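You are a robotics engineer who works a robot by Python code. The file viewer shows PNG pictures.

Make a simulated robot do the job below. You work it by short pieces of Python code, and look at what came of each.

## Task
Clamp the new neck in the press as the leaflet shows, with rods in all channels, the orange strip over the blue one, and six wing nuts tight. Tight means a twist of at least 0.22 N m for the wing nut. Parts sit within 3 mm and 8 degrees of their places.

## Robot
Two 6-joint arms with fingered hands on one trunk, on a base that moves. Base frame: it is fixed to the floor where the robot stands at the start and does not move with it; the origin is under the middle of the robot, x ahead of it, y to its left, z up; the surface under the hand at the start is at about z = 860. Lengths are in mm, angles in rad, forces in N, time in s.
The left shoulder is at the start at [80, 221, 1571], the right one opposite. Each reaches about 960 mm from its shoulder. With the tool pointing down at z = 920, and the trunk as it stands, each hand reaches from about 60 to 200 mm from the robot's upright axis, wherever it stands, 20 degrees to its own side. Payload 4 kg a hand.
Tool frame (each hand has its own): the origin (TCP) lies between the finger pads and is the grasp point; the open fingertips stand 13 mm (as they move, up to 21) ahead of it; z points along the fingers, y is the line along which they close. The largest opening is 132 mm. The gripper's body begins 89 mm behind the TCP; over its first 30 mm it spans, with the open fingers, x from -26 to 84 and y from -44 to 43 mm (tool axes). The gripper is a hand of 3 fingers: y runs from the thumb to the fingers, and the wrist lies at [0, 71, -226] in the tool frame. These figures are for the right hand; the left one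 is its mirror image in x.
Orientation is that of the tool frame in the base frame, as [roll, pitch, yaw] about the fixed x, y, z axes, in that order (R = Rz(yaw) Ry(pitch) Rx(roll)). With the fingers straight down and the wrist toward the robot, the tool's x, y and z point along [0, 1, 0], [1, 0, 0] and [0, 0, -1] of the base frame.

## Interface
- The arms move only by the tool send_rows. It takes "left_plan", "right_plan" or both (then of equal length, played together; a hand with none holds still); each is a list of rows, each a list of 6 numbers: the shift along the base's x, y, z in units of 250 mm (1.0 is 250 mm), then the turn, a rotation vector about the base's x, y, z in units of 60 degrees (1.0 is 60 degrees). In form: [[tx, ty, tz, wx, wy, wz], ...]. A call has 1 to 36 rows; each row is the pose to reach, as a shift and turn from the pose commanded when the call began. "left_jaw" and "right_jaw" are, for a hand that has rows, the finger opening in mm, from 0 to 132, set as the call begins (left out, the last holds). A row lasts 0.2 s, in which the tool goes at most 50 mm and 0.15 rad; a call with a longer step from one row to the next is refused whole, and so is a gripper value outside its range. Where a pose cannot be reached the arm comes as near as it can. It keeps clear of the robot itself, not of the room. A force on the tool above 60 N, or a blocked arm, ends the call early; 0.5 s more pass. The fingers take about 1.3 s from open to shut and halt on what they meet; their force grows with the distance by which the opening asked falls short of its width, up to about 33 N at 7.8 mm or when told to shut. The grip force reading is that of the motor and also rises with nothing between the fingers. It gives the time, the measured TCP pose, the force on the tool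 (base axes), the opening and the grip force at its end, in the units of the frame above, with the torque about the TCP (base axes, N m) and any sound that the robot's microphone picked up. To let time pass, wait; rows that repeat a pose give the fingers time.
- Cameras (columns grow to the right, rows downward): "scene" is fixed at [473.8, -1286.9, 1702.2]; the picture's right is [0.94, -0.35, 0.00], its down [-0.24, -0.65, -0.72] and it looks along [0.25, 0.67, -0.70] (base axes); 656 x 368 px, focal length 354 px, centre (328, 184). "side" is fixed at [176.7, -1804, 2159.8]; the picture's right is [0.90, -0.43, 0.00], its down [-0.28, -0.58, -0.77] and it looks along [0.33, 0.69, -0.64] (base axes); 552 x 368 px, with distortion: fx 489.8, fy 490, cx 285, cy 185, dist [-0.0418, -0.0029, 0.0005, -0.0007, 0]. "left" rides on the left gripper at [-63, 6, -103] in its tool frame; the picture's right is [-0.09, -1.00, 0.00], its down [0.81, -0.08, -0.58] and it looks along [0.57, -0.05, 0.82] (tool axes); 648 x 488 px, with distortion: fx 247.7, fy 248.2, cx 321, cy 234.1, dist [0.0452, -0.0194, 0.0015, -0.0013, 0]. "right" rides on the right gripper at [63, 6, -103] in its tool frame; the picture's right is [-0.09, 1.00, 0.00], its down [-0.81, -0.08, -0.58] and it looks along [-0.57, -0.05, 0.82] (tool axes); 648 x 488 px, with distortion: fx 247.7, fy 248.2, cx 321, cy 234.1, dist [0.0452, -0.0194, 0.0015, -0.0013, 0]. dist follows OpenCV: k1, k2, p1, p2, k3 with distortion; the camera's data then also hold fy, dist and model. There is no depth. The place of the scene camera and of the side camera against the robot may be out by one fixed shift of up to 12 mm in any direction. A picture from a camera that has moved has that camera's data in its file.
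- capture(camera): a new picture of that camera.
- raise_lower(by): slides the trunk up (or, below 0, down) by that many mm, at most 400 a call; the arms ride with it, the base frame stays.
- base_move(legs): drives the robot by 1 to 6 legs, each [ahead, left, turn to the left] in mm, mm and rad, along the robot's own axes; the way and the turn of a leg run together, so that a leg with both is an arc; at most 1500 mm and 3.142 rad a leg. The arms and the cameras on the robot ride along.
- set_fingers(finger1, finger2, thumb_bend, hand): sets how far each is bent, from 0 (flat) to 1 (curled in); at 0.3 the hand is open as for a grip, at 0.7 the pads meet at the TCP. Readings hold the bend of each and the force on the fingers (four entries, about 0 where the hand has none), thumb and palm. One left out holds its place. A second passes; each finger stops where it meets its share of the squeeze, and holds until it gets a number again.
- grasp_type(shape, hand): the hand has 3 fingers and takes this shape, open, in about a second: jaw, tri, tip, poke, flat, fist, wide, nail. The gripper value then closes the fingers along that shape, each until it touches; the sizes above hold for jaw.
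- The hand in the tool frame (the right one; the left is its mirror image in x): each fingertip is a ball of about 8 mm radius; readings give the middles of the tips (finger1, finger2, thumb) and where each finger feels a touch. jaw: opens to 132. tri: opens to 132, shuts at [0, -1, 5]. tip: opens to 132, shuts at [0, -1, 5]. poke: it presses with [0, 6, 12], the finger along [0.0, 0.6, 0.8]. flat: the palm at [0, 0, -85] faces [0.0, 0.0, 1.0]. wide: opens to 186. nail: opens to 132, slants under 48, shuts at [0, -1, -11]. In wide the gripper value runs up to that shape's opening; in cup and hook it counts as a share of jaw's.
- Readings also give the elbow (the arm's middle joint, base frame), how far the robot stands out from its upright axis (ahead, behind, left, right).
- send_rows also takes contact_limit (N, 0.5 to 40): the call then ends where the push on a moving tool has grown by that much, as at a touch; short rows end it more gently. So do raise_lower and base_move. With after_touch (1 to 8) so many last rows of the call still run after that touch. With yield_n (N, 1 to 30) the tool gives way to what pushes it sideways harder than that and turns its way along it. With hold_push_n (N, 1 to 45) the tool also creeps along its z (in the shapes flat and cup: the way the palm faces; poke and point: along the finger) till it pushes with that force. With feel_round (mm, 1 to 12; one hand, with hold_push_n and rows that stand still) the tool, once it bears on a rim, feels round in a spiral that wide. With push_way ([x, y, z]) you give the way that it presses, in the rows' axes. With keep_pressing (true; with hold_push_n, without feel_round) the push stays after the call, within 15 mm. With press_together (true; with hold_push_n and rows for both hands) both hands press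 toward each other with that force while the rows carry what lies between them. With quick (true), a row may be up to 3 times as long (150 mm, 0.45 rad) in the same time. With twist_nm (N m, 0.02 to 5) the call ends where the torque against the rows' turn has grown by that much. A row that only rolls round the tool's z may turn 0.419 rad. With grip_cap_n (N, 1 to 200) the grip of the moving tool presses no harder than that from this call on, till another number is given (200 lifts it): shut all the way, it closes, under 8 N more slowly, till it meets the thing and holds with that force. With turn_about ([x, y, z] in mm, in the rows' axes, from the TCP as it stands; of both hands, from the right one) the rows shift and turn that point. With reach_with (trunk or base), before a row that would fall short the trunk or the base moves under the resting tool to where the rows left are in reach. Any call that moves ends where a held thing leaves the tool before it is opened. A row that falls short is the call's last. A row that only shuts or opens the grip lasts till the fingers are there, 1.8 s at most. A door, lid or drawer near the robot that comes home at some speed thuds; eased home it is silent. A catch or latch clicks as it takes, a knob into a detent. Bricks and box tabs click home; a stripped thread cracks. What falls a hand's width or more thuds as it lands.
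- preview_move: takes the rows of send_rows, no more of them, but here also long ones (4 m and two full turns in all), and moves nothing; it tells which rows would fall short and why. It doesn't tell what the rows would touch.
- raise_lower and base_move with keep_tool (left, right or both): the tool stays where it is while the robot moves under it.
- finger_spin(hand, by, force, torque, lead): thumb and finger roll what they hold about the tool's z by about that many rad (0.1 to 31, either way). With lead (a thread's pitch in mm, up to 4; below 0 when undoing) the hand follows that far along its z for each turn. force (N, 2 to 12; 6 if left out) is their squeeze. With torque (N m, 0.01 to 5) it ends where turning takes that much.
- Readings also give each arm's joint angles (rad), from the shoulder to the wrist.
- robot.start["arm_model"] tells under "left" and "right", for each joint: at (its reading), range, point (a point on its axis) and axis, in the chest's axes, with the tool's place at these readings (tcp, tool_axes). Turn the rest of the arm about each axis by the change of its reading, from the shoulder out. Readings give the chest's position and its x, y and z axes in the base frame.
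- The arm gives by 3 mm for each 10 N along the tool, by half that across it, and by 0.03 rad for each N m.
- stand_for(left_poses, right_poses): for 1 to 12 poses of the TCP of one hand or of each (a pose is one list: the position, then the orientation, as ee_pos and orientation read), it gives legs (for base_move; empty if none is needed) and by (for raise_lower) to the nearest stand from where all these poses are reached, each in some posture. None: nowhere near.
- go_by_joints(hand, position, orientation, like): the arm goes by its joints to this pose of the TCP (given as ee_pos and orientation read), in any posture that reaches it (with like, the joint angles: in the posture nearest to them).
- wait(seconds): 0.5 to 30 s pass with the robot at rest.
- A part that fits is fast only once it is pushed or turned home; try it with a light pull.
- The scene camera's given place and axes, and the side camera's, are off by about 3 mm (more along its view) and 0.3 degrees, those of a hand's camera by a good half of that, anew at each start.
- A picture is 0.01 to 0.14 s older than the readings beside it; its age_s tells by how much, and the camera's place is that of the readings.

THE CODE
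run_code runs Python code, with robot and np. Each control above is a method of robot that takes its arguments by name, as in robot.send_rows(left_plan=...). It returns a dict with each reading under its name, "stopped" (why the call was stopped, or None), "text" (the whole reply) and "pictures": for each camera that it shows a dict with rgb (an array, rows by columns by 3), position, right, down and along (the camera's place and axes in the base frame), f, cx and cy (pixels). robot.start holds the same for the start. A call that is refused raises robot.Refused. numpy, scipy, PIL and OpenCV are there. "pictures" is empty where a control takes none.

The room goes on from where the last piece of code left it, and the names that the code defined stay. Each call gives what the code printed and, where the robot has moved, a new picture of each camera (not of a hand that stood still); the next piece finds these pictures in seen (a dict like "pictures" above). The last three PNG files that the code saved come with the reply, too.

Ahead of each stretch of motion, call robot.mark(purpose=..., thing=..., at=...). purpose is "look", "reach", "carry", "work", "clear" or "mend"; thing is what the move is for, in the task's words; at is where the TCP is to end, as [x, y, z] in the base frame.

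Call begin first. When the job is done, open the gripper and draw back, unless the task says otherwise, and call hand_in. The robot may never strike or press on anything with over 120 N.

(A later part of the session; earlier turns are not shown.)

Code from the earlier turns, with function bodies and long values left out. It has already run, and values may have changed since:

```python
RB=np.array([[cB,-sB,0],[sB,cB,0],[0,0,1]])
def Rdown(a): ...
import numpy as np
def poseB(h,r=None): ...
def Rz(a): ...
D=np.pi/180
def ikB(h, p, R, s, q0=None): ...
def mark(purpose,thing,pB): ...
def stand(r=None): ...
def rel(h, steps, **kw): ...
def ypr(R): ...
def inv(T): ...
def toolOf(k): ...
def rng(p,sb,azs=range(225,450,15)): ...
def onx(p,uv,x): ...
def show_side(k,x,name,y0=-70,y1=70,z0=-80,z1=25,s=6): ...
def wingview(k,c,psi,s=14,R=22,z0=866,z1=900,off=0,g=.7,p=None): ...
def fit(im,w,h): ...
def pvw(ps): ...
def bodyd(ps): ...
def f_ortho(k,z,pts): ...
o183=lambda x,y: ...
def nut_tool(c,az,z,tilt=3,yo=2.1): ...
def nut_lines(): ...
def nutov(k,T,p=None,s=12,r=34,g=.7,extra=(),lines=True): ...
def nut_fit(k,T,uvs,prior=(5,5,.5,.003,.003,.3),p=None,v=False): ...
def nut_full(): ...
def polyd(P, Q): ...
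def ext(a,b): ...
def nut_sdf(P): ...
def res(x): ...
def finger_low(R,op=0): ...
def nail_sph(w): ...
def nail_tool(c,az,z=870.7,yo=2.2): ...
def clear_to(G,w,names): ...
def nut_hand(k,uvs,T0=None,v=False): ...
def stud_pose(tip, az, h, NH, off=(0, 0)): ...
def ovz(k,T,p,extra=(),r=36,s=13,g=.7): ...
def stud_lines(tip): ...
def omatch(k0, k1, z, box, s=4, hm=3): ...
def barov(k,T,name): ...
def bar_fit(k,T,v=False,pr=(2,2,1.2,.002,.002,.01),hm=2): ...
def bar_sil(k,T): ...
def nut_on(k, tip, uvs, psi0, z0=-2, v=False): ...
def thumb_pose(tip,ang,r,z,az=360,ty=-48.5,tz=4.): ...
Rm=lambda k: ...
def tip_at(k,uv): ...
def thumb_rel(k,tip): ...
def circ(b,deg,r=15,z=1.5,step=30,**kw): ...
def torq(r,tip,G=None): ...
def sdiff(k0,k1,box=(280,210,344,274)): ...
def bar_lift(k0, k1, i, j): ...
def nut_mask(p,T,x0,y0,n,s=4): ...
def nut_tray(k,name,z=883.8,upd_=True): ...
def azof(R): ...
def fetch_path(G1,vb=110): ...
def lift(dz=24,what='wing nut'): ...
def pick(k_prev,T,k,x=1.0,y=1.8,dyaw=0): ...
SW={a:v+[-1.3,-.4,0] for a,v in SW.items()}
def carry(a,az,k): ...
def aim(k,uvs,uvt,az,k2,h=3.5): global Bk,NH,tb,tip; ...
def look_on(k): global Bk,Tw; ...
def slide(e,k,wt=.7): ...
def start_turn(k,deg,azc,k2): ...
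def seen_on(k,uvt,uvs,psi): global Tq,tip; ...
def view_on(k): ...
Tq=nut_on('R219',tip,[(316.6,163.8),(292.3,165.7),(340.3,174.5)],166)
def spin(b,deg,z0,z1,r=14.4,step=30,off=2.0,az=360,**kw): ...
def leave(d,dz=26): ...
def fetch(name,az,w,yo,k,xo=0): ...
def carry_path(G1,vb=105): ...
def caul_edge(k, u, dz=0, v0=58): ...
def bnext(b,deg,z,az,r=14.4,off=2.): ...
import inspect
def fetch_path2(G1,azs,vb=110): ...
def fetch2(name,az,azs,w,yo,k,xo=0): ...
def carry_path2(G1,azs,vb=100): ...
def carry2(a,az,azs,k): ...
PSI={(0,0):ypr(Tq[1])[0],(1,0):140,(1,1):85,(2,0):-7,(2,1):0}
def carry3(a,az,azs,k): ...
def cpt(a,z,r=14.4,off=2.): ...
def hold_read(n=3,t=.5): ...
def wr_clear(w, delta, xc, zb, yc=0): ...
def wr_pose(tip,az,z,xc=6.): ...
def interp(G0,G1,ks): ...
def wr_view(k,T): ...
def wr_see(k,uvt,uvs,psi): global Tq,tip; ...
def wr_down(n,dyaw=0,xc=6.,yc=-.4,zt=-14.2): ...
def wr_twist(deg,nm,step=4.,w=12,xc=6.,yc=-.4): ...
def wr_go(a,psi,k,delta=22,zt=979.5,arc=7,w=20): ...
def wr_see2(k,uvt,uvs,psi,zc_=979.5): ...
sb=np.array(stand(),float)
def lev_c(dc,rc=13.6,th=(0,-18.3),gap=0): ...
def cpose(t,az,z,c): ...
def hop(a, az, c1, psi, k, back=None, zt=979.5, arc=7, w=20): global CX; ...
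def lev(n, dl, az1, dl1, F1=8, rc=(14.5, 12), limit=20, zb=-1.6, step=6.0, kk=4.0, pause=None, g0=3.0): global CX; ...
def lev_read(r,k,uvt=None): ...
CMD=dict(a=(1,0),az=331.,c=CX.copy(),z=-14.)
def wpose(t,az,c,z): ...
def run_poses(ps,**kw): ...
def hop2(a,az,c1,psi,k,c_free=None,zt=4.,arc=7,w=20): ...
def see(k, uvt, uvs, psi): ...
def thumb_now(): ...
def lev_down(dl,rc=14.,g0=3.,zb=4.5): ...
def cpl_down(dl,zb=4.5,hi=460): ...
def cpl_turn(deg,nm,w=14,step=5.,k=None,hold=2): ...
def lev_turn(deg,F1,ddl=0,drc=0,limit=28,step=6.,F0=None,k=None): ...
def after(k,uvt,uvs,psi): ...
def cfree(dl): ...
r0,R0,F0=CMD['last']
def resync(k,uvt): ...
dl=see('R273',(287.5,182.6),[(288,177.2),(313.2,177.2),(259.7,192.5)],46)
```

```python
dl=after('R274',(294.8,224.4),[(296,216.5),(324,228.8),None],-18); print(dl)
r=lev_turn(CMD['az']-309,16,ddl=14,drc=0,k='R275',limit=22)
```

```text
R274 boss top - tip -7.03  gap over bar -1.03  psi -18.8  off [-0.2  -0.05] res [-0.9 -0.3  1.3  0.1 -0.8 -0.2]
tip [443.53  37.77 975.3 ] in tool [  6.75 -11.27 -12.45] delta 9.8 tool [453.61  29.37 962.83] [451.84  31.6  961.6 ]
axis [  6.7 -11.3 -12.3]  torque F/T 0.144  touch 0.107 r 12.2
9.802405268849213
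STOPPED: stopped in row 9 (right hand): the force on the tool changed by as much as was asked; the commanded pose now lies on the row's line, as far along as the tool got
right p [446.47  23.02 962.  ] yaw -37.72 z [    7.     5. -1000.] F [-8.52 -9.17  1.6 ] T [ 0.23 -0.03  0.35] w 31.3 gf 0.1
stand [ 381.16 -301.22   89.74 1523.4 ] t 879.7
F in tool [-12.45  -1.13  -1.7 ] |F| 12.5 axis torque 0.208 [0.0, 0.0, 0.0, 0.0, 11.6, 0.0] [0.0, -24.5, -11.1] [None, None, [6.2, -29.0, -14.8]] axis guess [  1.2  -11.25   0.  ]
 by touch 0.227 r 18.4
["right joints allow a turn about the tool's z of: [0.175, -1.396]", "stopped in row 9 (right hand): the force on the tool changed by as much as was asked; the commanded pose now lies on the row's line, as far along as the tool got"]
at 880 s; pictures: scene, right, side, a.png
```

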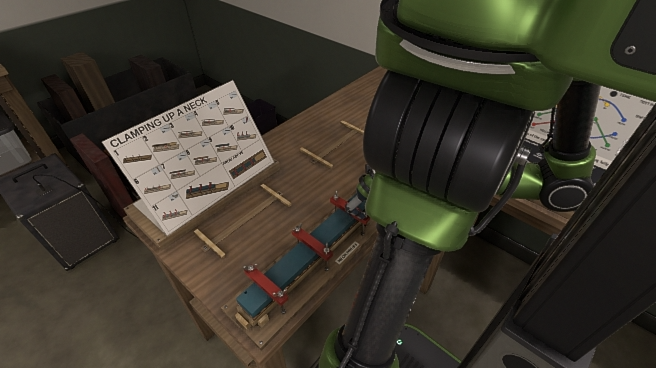

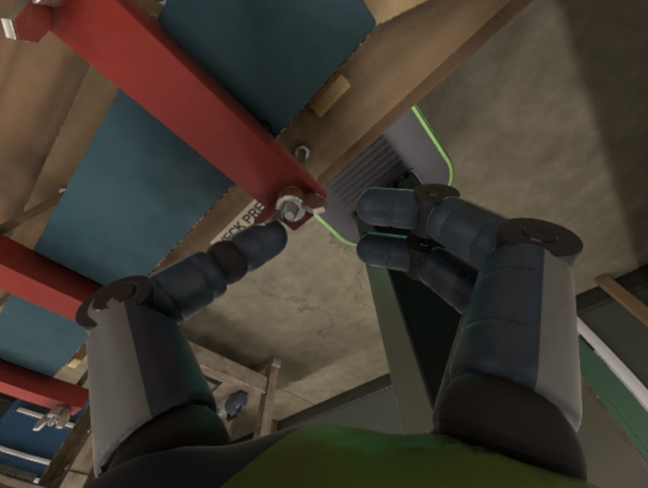

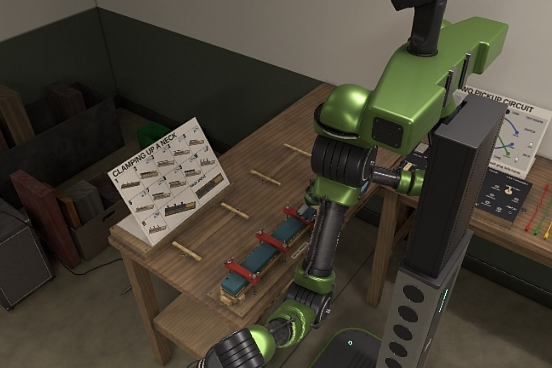

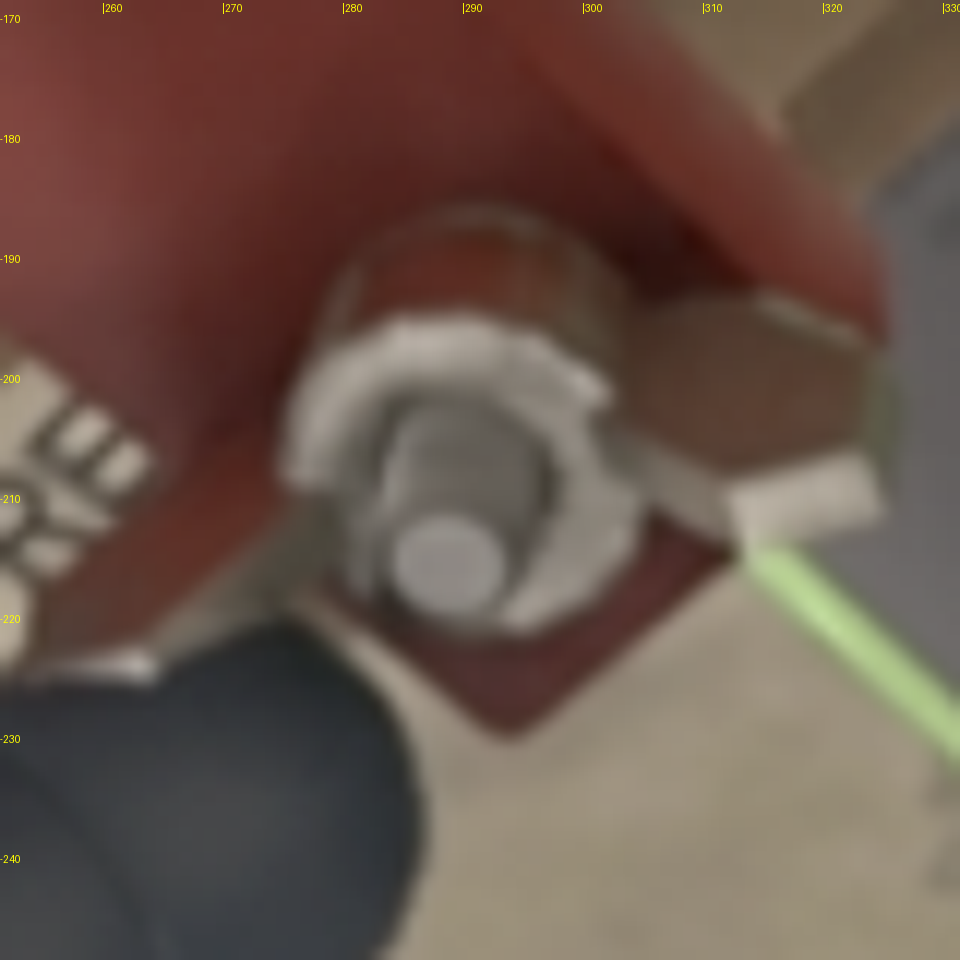

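```python
dl=after('R275',(288.6,215.4),[(290.1,208.2),(318.4,210.3),None],-27); print(dl,PSI)
resync('R275',(288.6,215.4))
hop2((1,0),416.5,np.array([6,-.4]),PSI[(1,0)],'R276',c_free=CMD['c']+[6.5,0],w=20)
```

```text
R275 boss top - tip -6.40  gap over bar -0.40  psi -26.6  off [ 0.1  -0.01] res [ 0.5 -0.1 -0.7  0.2  0.4 -0.1]
tip [442.11  38.18 975.3 ] in tool [ 11.54 -13.22 -12.4 ] delta -11.1 tool [445.61  21.05 962.8 ] [446.47  23.02 962.  ]
axis [ 11.5 -13.2 -12.3]  torque F/T 0.172  touch 0.190 r 16.6
168.87351222414975 {(0, 0): np.float64(-31.037960419171792), (1, 0): 35.5, (1, 1): np.float64(0.07389410600292777), (2, 0): np.float64(-26.62805672505441), (2, 1): np.float64(36.34611324611567), (0, 1): np.float64(-36.06037085199894)}
[  8.43 -13.5 ] 322.2847902820006 -12.309818056176834
right 14 rows: joint margin 0.07, stretch left 193, leaflet gap 331, arm lowest z 1077, max dq 0.14
right p [289.21  37.61 978.2 ] yaw 55.79 z [    2.     2. -1000.] F [-0.02  1.03  0.7 ] T [ 0.01 -0.02  0.01] w 19.7 gf 0.1
stand [ 380.62 -297.98   89.75 1523.7 ] t 883.1
None [[12.2, 18.3, -10.7], [-12.0, 17.5, -11.3], [0.1, -19.0, -11.3]]
at 883 s; pictures: scene, right, side, a.png
```

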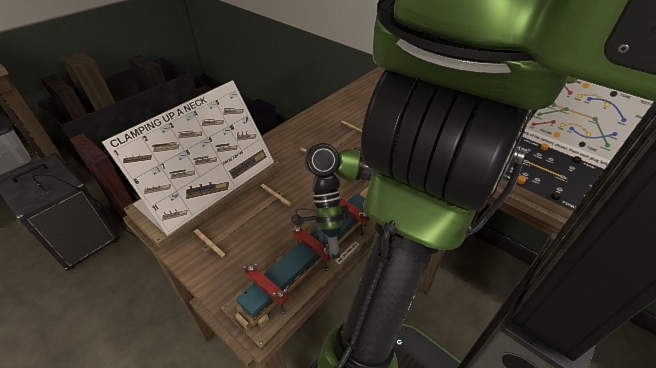

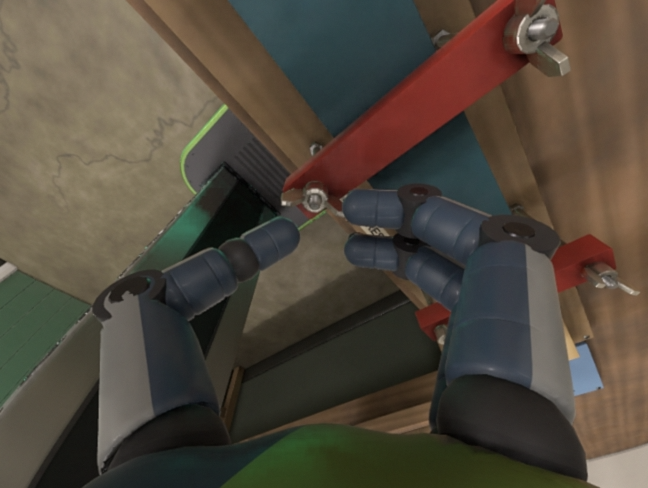

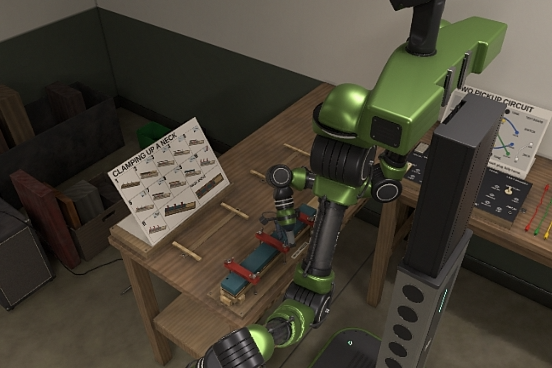

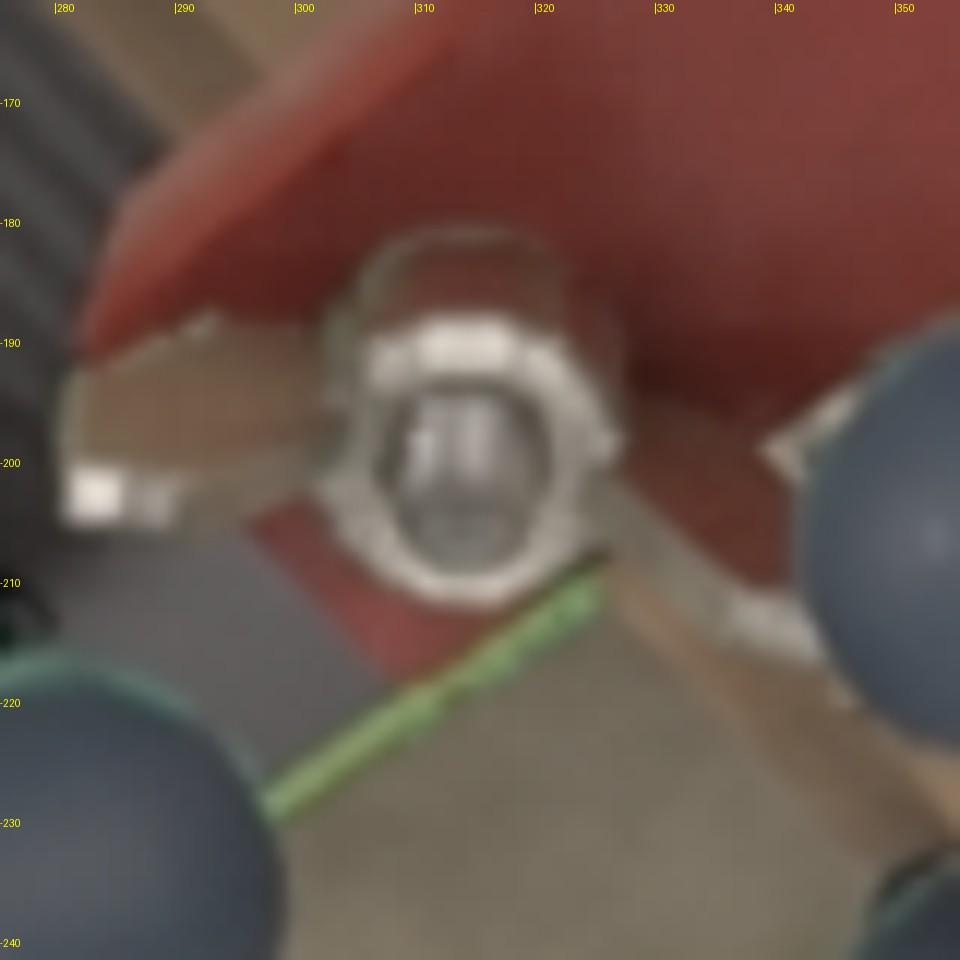

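```python
dl=see('R276',(314.2,205.9),[(314.1,199.8),None,(285.3,203)],36); print(dl)
cpl_down(dl,hi=417)
r=cpl_turn(24,0.28,step=3.,k='R277')
```

```text
R276 boss top - tip -6.00  gap over bar -0.00  psi 37.6  off [-0.37 -0.12] res [-1.1  0.1  1.8  0.3 -1.5 -0.5]
tip [281.27  37.16 975.3 ] in tool [ 6.93 -2.95  2.7 ] delta 18.1 tool [288.65  35.68 978.02] [289.21  37.61 978.2 ]
expected [ 6.  -0.4] 4.0 use [ 6.66 -3.    3.21] az 416.5 415.7928393706214
18.58177294218075
right p [286.69  35.67 962.8 ] yaw 56.71 z [    4.    -1. -1000.] F [-0.36 -0.26  0.1 ] T [ 0.01 -0.   -0.02] w 19.7 gf 0.1
stand [ 380.75 -298.17   89.75 1523.7 ] t 884.7
right p [283.8   33.02 963.3 ] yaw 33.10 z [    2.     0. -1000.] F [-0.07 -0.98  2.  ] T [-0.01  0.02  0.06] w 14.1 gf 0.1
stand [ 380.83 -298.44   89.76 1523.7 ] t 887.9
  meanF [ 1.   -0.73  1.2 ]
turned 23.6  axis torque 0.062 [1.9, 0.0, 0.1, 0.1, 2.6, 0.1] [[12.5, 16.2, -11.0], [-11.7, 14.7, -11.7], [-0.3, -17.5, -11.3]] [[4.5, 14.2, -11.1], None, [7.3, -15.9, -11.0]]
["right joints allow a turn about the tool's z of: [1.047, -0.524]"]
at 888 s; pictures: scene, right, side, a.png
```

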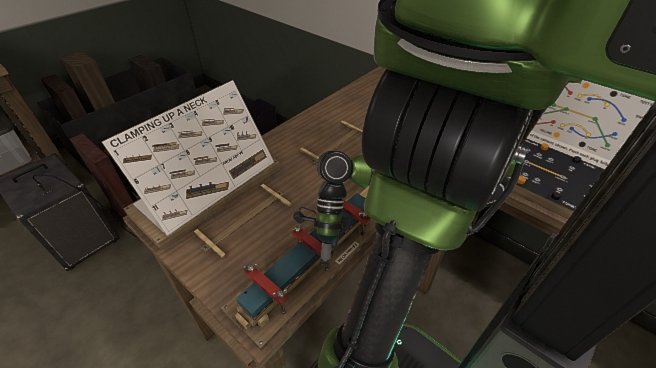

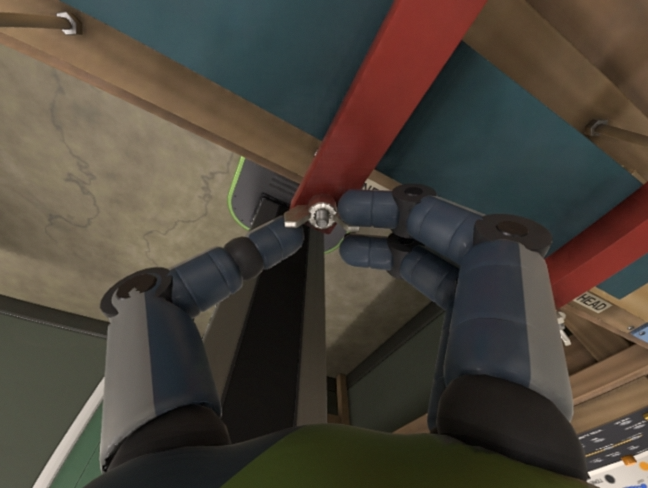

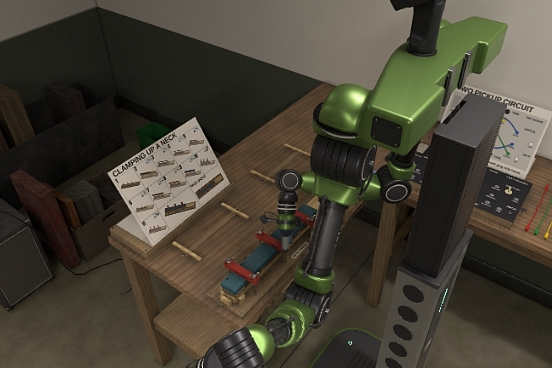

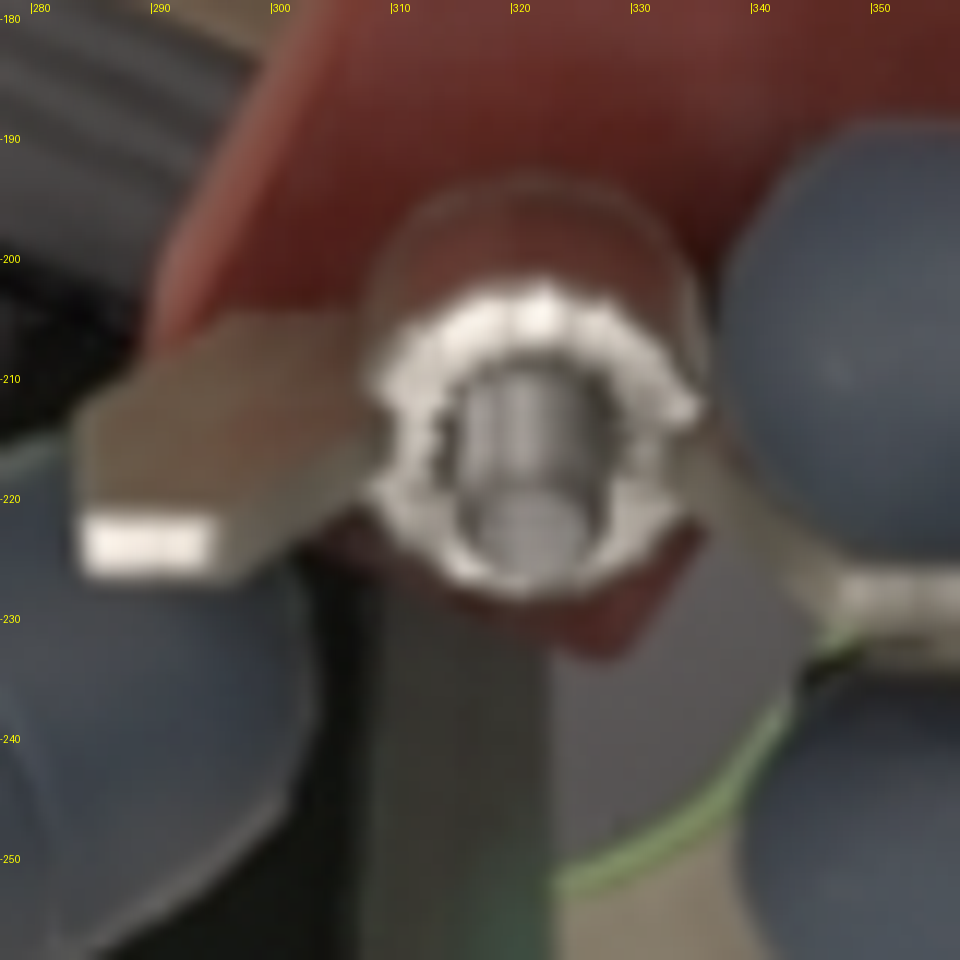

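```python
r=cpl_turn(CMD['az']-329,0.22,w=None,step=4.,k='R278')
```

```text
STOPPED: stopped in row 14 (right hand): the torque grew by the amount asked; the commanded pose is now the measured one
right p [278.53  33.34 962.  ] yaw -14.91 z [    7.     2. -1000.] F [ 1.73 -0.58 -1.3 ] T [0.03 0.02 0.13] w 14.1 gf 0.0
stand [ 381.84 -299.09   89.75 1523.7 ] t 892.2
turned 48.0  axis torque 0.141 [5.3, 0.0, 0.0, 0.0, 4.5, 0.0] [[12.1, 14.6, -10.7], [-11.7, 14.7, -11.7], [0.2, -15.9, -12.0]] [[6.0, 13.7, -11.0], None, [7.2, -14.8, -11.4]]
["right joints allow a turn about the tool's z of: [0.175, -1.396]", 'stopped in row 14 (right hand): the torque grew by the amount asked; the commanded pose is now the measured one']
at 892 s; pictures: scene, right, side, a.png
```

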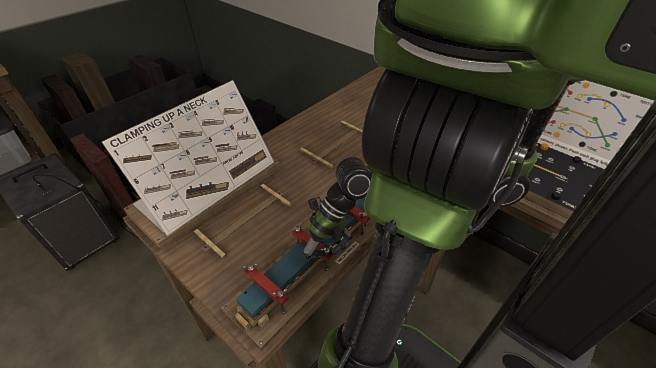

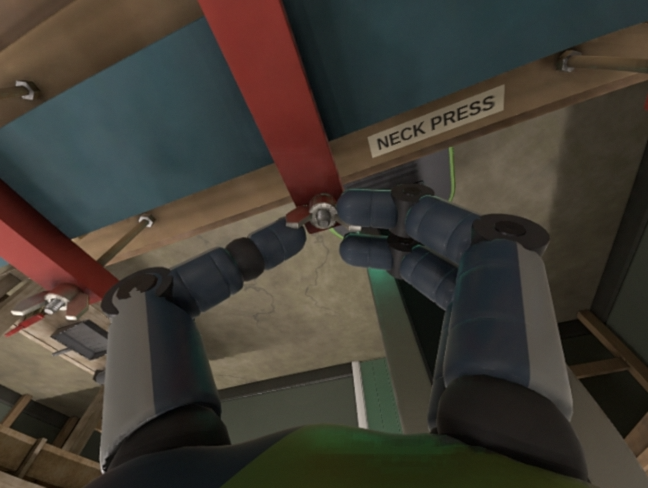

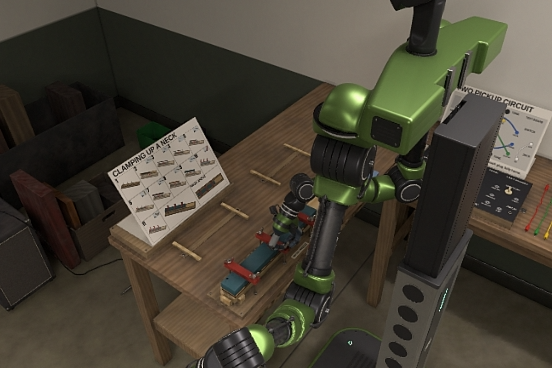

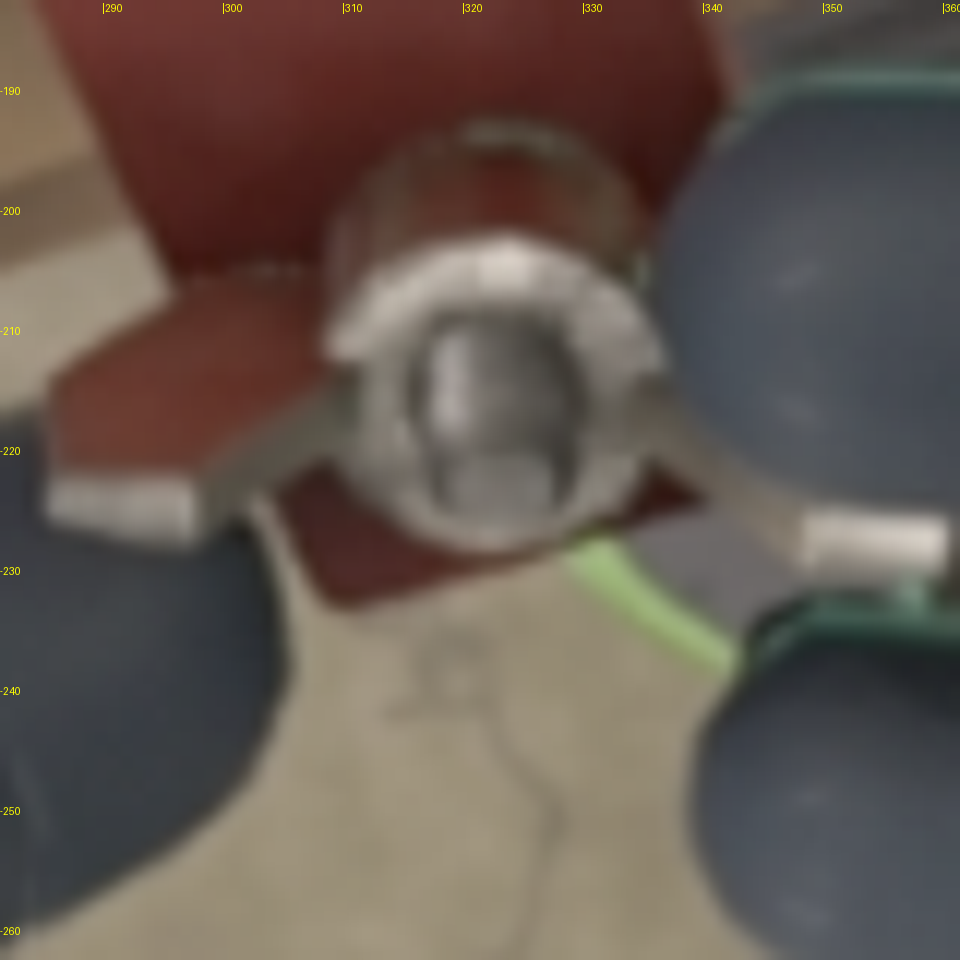

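```python
n,dl=wr_see('R278',(323,223.2),[(322.8,215.8),(354.3,227.7),(291.4,224.8)],-23)
r=cpl_turn(6,0.35,w=None,step=2.,hold=3,k='R279')
```

```text
R278 boss top - tip -6.62  gap over bar -0.62  psi -23.6  off [-0.06 -0.11] res [ 0.1 -1.   0.4  0.4 -0.4  0.3 -0.2 -0.4]
tip [281.64  38.77 975.3 ] in tool [  7.97   1.35 -15.24] delta 8.7 tool [278.34  31.45 960.04] [278.53  33.34 962.  ]
right p [278.46  32.13 961.6 ] yaw -20.35 z [    2.     0. -1000.] F [ 1.36  0.63 -1.5 ] T [0.   0.04 0.32] w 13.6 gf 0.2
stand [ 381.84 -299.09   89.75 1523.7 ] t 894.0
  meanF [ 1.42  0.73 -1.72]
turned 5.4  axis torque 0.327 [11.2, 0.0, 0.0, 0.0, 9.7, 0.0] [[11.5, 15.7, -9.5], [-11.7, 14.7, -11.7], [0.2, -15.9, -12.0]] [[5.6, 13.7, -9.6], None, [6.0, -14.8, -11.6]]
["right joints allow a turn about the tool's z of: [0.175, -1.571]"]
at 894 s; pictures: scene, right, side, a.png
```

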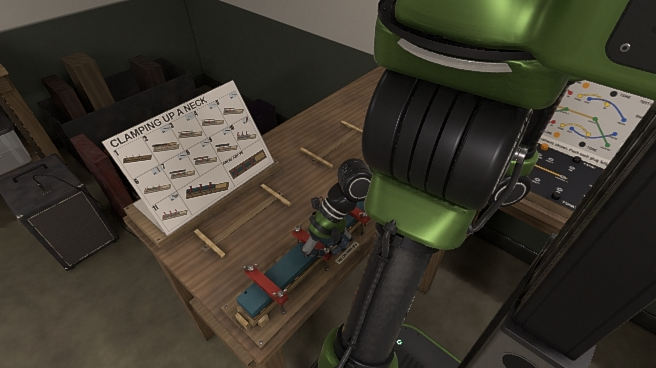

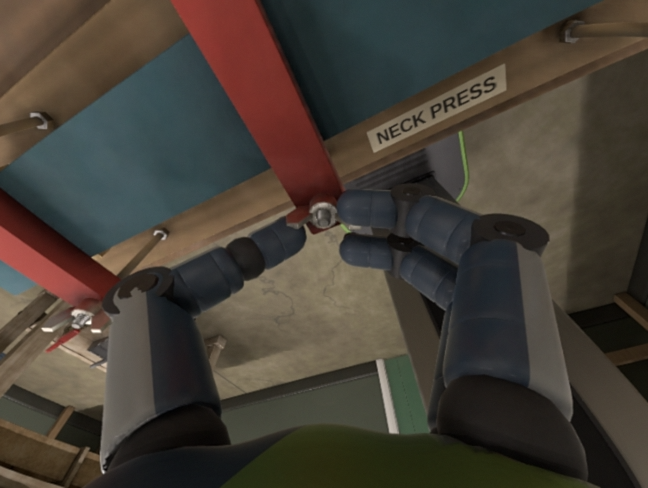

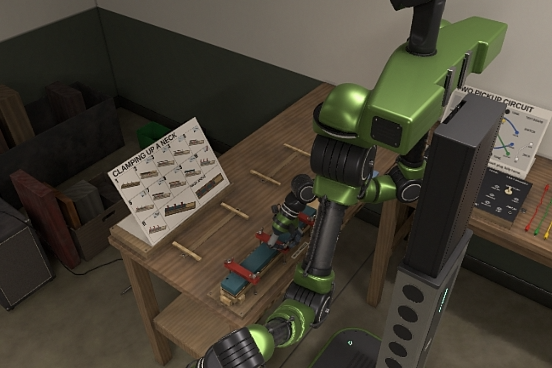

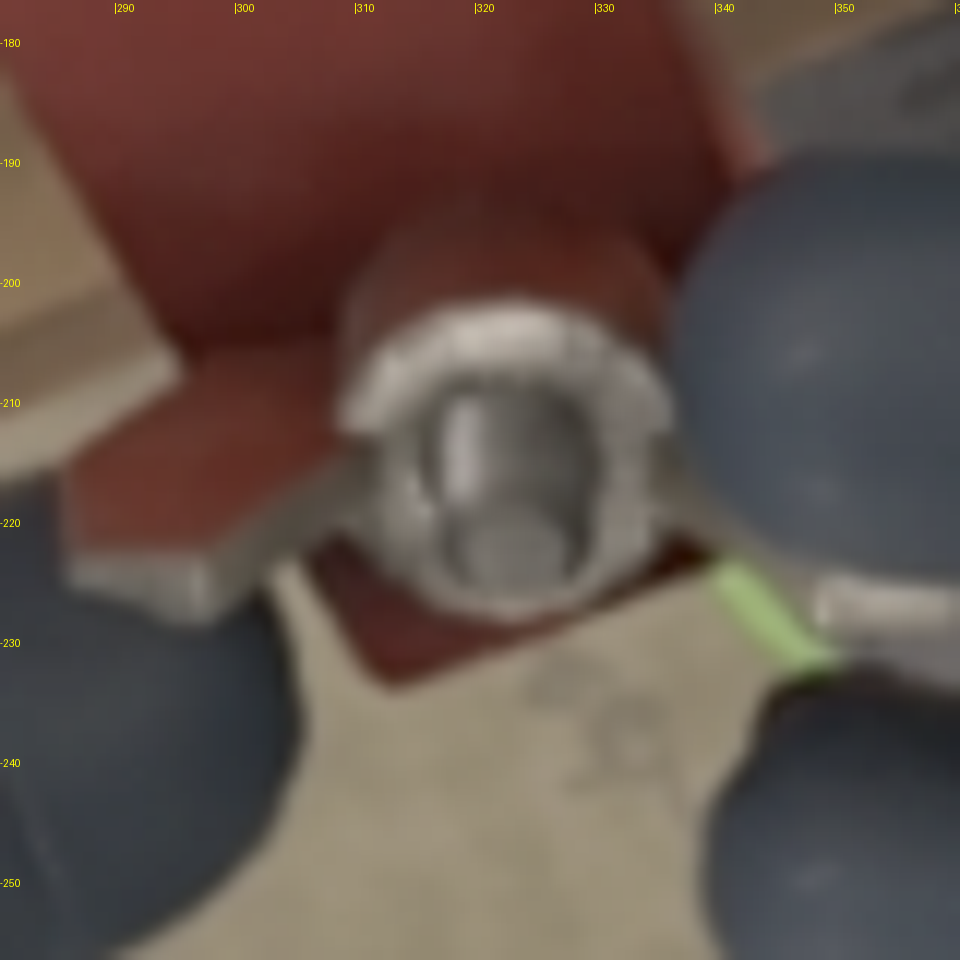

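```python
n,dl=wr_see('R279',(323,222),[(323,214.8),(354.3,226.6),(292,225.1)],-27); PSI[(1,0)]=ypr(Tq[1])[0]
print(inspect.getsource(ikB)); sb=np.array(stand(),float)
def rng(a,sb,lo=250,hi=520):
    ok=[]
    for az in range(lo,hi,5):
        good=True
        for z in (961,980):
            p,R=wr_pose(SW[a],az,z); q,m,sl,P=ikB('right',np.array(p,float),R,sb)
            if q is None: good=False;break
            e=P[2]-[sb[0],sb[1],0]; ax=Rz(sb[2]*D)@np.array([-170,0,0]); body=np.hypot(e[0]-ax[0],e[1]-ax[1])
            good&= m>.02 and sl>22 and body>235 and q[6]>0
        if good: ok.append(az)
    if not ok: return None
    runs=np.split(ok,np.where(np.diff(ok)>5)[0]+1); return [(int(x[0]),int(x[-1])) for x in runs]
for dH in (60,0,-60,-120,-200):
    print(dH,{a:rng(a,sb+[0,0,0,dH]) for a in SW})
```

```text
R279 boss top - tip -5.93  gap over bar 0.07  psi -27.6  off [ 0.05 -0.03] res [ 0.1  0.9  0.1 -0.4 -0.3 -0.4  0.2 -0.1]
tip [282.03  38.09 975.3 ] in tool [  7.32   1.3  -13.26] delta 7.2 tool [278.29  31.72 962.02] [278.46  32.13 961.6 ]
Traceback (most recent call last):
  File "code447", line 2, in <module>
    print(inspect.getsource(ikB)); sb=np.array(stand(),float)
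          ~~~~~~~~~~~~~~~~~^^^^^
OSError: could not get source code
at 894 s; pictures: none, as the robot has not moved
```

```python
sb=np.array(stand(),float); print(sb)
def rng(a,sb,lo=250,hi=520):
    ok=[]
    for az in range(lo,hi,5):
        good=True
        for z in (961,980):
            p,R=wr_pose(SW[a],az,z); q,m,sl,P=ikB('right',np.array(p,float),R,sb)
            if q is None: good=False;break
            e=P[2]-[sb[0],sb[1],0]; ax=Rz(sb[2]*D)@np.array([-170,0,0]); body=np.hypot(e[0]-ax[0],e[1]-ax[1])
            good&= m>.02 and sl>22 and body>235 and q[6]>0
        if good: ok.append(az)
    if not ok: return None
    runs=np.split(ok,np.where(np.diff(ok)>5)[0]+1); return [(int(x[0]),int(x[-1])) for x in runs]
for dH in (60,0,-60,-120,-200):
    print(dH,{a:rng(a,sb+[0,0,0,dH]) for a in SW})
```

```text
[ 381.84 -299.09   89.75 1523.7 ]
60 {(0, 0): [(340, 445)], (0, 1): [(330, 390)], (1, 0): [(330, 435)], (1, 1): [(320, 435)], (2, 0): [(310, 410)], (2, 1): [(305, 405)]}
0 {(0, 0): [(340, 450)], (0, 1): [(335, 420)], (1, 0): [(330, 420)], (1, 1): [(320, 415)], (2, 0): [(310, 395)], (2, 1): [(305, 390)]}
-60 {(0, 0): [(345, 430)], (0, 1): [(335, 440)], (1, 0): [(335, 405)], (1, 1): [(325, 405)], (2, 0): [(315, 380)], (2, 1): [(305, 380)]}
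-120 {(0, 0): [(345, 420)], (0, 1): [(335, 420)], (1, 0): [(335, 395)], (1, 1): [(325, 390)], (2, 0): [(315, 370)], (2, 1): [(305, 365)]}
-200 {(0, 0): [(345, 405)], (0, 1): [(335, 405)], (1, 0): [(335, 375)], (1, 1): [(325, 375)], (2, 0): None, (2, 1): [(310, 345)]}
at 894 s; pictures: none, as the robot has not moved
```

```python
CMD.update(c=np.array([7.,.9]))
hop2((1,1),382,np.array([6,-.4]),PSI[(1,1)],'R280')
```

```text
right 7 rows: joint margin 0.39, stretch left 161, leaflet gap 265, arm lowest z 1078, max dq 0.17
right p [283.3  137.58 978.6 ] yaw 21.99 z [    4.     3. -1000.] F [-0.09 -0.18 -0.6 ] T [-0.01 -0.02  0.02] w 19.8 gf 0.1
stand [ 381.4  -298.85   89.75 1523.7 ] t 896.0
None [[12.3, 18.0, -11.0], [-12.4, 17.2, -11.4], [-0.5, -19.2, -11.6]]
at 896 s; pictures: scene, right, side, a.png
```

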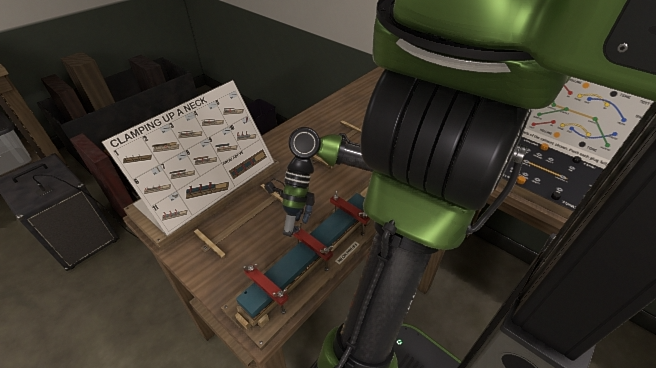

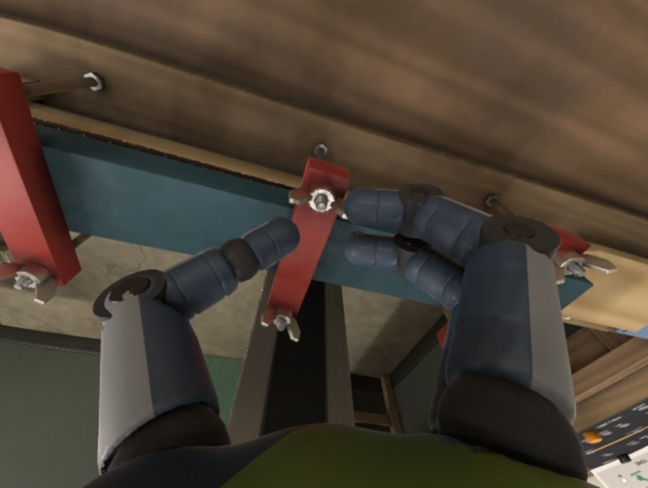

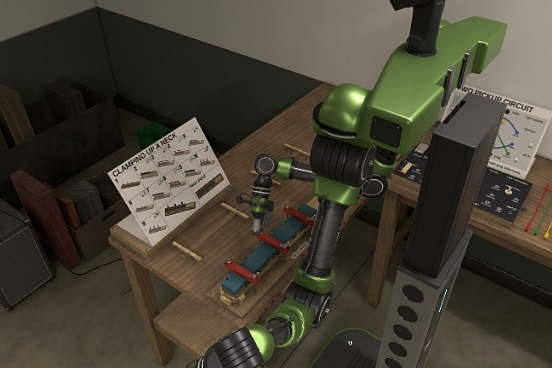

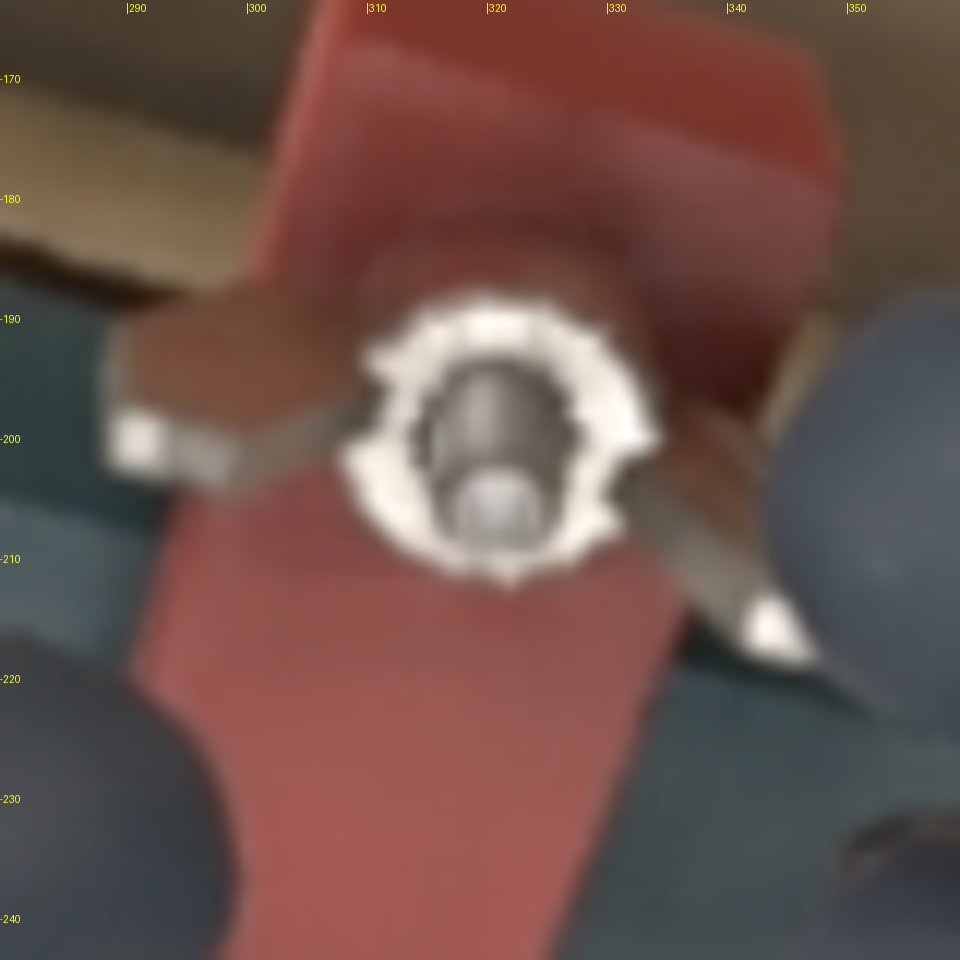

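```python
dl=see('R280',(320.75,205.7),[(320.6,199.75),None,(293.7,201.25)],0); print(dl)
cpl_down(dl)
r=cpl_turn(CMD['az']-320,0.30,step=3.5,k='R281')
```

```text
R280 boss top - tip -6.28  gap over bar -0.28  psi -0.2  off [-0.08  0.01] res [-0.2 -0.   0.4  0.1 -0.3  0.1]
tip [281.02 143.22 975.3 ] in tool [6.29 0.21 3.51] delta 22.1 tool [283.15 137.29 978.8 ] [283.3  137.58 978.6 ]
expected [ 6.  -0.4] 4.0 use [6.24 0.21 3.6 ] az 382 381.98791776801255
22.191965644413813
right p [284.11 138.05 961.9 ] yaw 20.84 z [    0.     4. -1000.] F [ 0.57 -0.42  0.  ] T [-0.02  0.02  0.01] w 19.8 gf 0.0
stand [ 379.19 -297.9    89.75 1523.7 ] t 897.3
STOPPED: stopped in row 13 (right hand): the torque grew by the amount asked; the commanded pose is now the measured one
right p [276.55 138.12 962.2 ] yaw -16.06 z [   10.     3. -1000.] F [-4.81 -0.94 -1.3 ] T [-0.02 -0.1   0.31] w 14.7 gf 0.1
stand [ 378.96 -298.12   89.75 1523.9 ] t 901.4
turned 36.9  axis torque 0.282 [9.7, 0.0, 0.0, 0.0, 13.9, 0.0] [[11.9, 16.0, -9.5], [-12.8, 14.5, -11.6], [-0.3, -17.2, -12.4]] [[6.0, 17.0, -10.6], None, [5.0, -14.4, -11.4]]
["right joints allow a turn about the tool's z of: [0.349, -1.396]", 'stopped in row 13 (right hand): the torque grew by the amount asked; the commanded pose is now the measured one']
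at 901 s; pictures: scene, right, side, a.png
```

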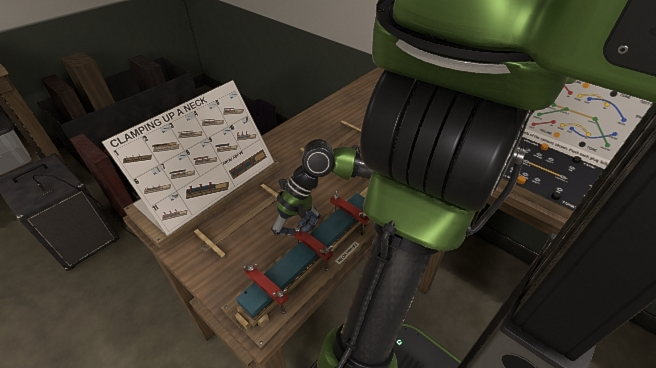

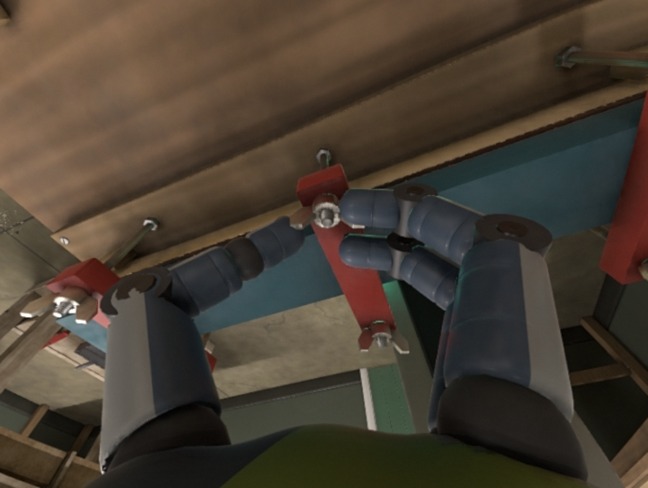

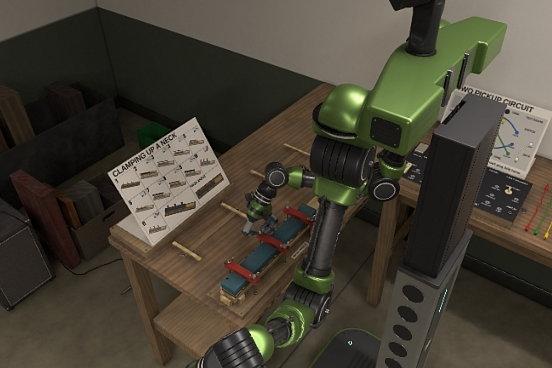

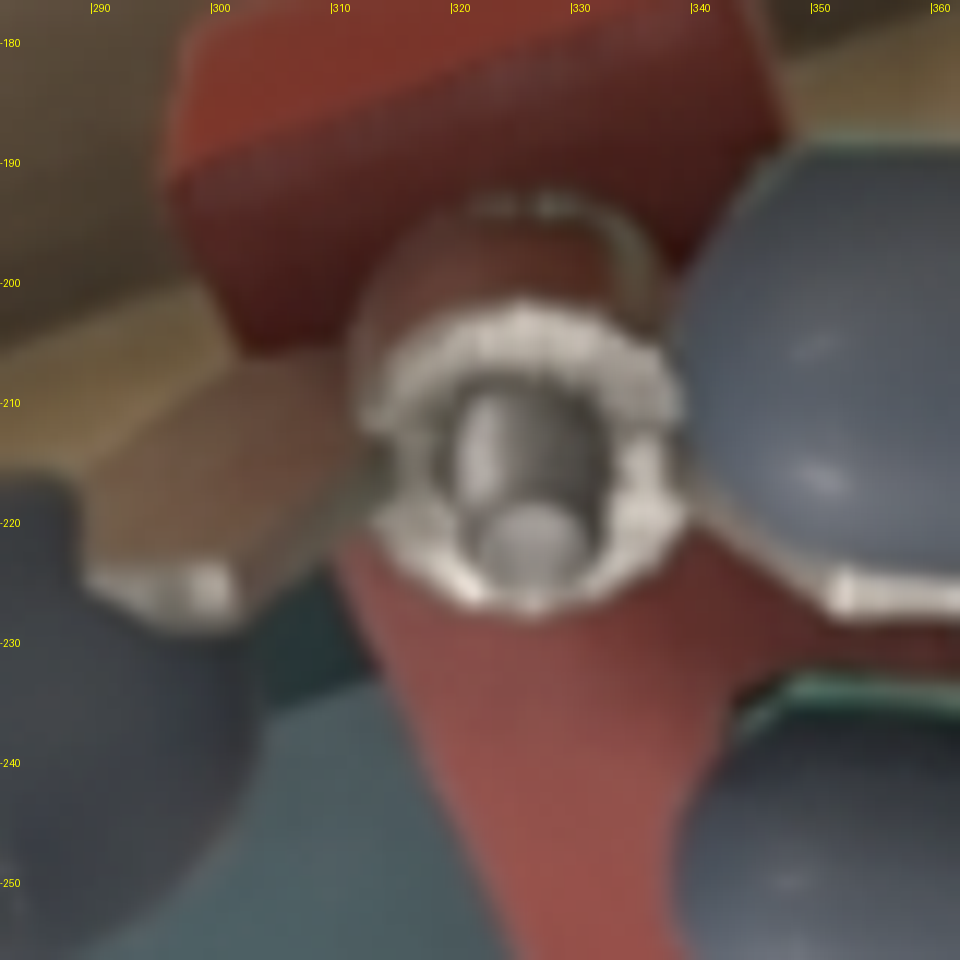

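```python
n,dl=wr_see('R281',(326.9,222.4),[(326.3,214.6),(357.8,225.6),(295.5,226.3)],-22)
CMD.update(c=n[:2].copy(),z=(n[2]+CMD['z'])/2)
def nudge(deg,shift=(0,0),k=None,nm=0.25,hold=3):
    R=Rdown(CMD['az']*D); sh=np.r_[shift,0.]; c=R@np.r_[CMD['c'],0]; m=int(np.ceil(deg/2.)); rows=[]
    for i in range(1,m+1):
        s=i/m; rows.append(np.r_[c-Rz(-deg*s*D)@c+sh*s,0,0,-deg*s*D])
    mark('work','wing nut',poseB('right')[0]); r=rel('right',rows+[rows[-1]]*hold,twist_nm=nm)
    R=poseB('right')[1]; CMD['az']=CMD['az']-deg if not r['stopped'] else azof(R)
    F=RB.T@np.array(r.get('right_mean force',r['right_force'])); d=-(R@np.r_[CMD['c'],0])/1000
    print('axis torque %.3f'%(r['right_torque'][2]+d[0]*F[1]-d[1]*F[0]),r['right_finger forces'],r.get('right_touch'))
    print([l for l in r['text'].split('\n') if not l.startswith(('left_','right_','chest','trunk','robot x','stands','clock'))])
    if k: wr_view(k,Tq)
    return r
r=nudge(4,shift=(-.9,-.2),k='R282')
```

```text
R281 boss top - tip -6.13  gap over bar -0.13  psi -21.1  off [-0.11  0.11] res [-0.4  1.7  0.2 -0.7  0.4 -0.8 -0.4  0.5]
tip [282.04 142.36 975.3 ] in tool [  6.94   2.98 -13.24] delta 5.1 tool [277.41 136.52 962.  ] [276.55 138.12 962.2 ]
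STOPPED: stopped in row 4 (right hand): the torque grew by the amount asked; the commanded pose is now the measured one
right p [276.57 138.79 964.  ] yaw -18.06 z [   13.    -2. -1000.] F [-1.61  1.65 -0.9 ] T [-0.02 -0.04  0.47] w 14.4 gf 0.0
stand [ 380.15 -298.86   89.75 1524.8 ] t 902.6
  meanF [-3.18  1.95  1.25]
axis torque 0.442 [16.3, 0.0, 0.0, 0.0, 16.5, 0.0] [[7.2, 18.3, -10.3], None, [5.5, -12.1, -10.7]]
["right joints allow a turn about the tool's z of: [0.349, -1.396]", 'stopped in row 4 (right hand): the torque grew by the amount asked; the commanded pose is now the measured one']
at 903 s; pictures: scene, side, a.png
```

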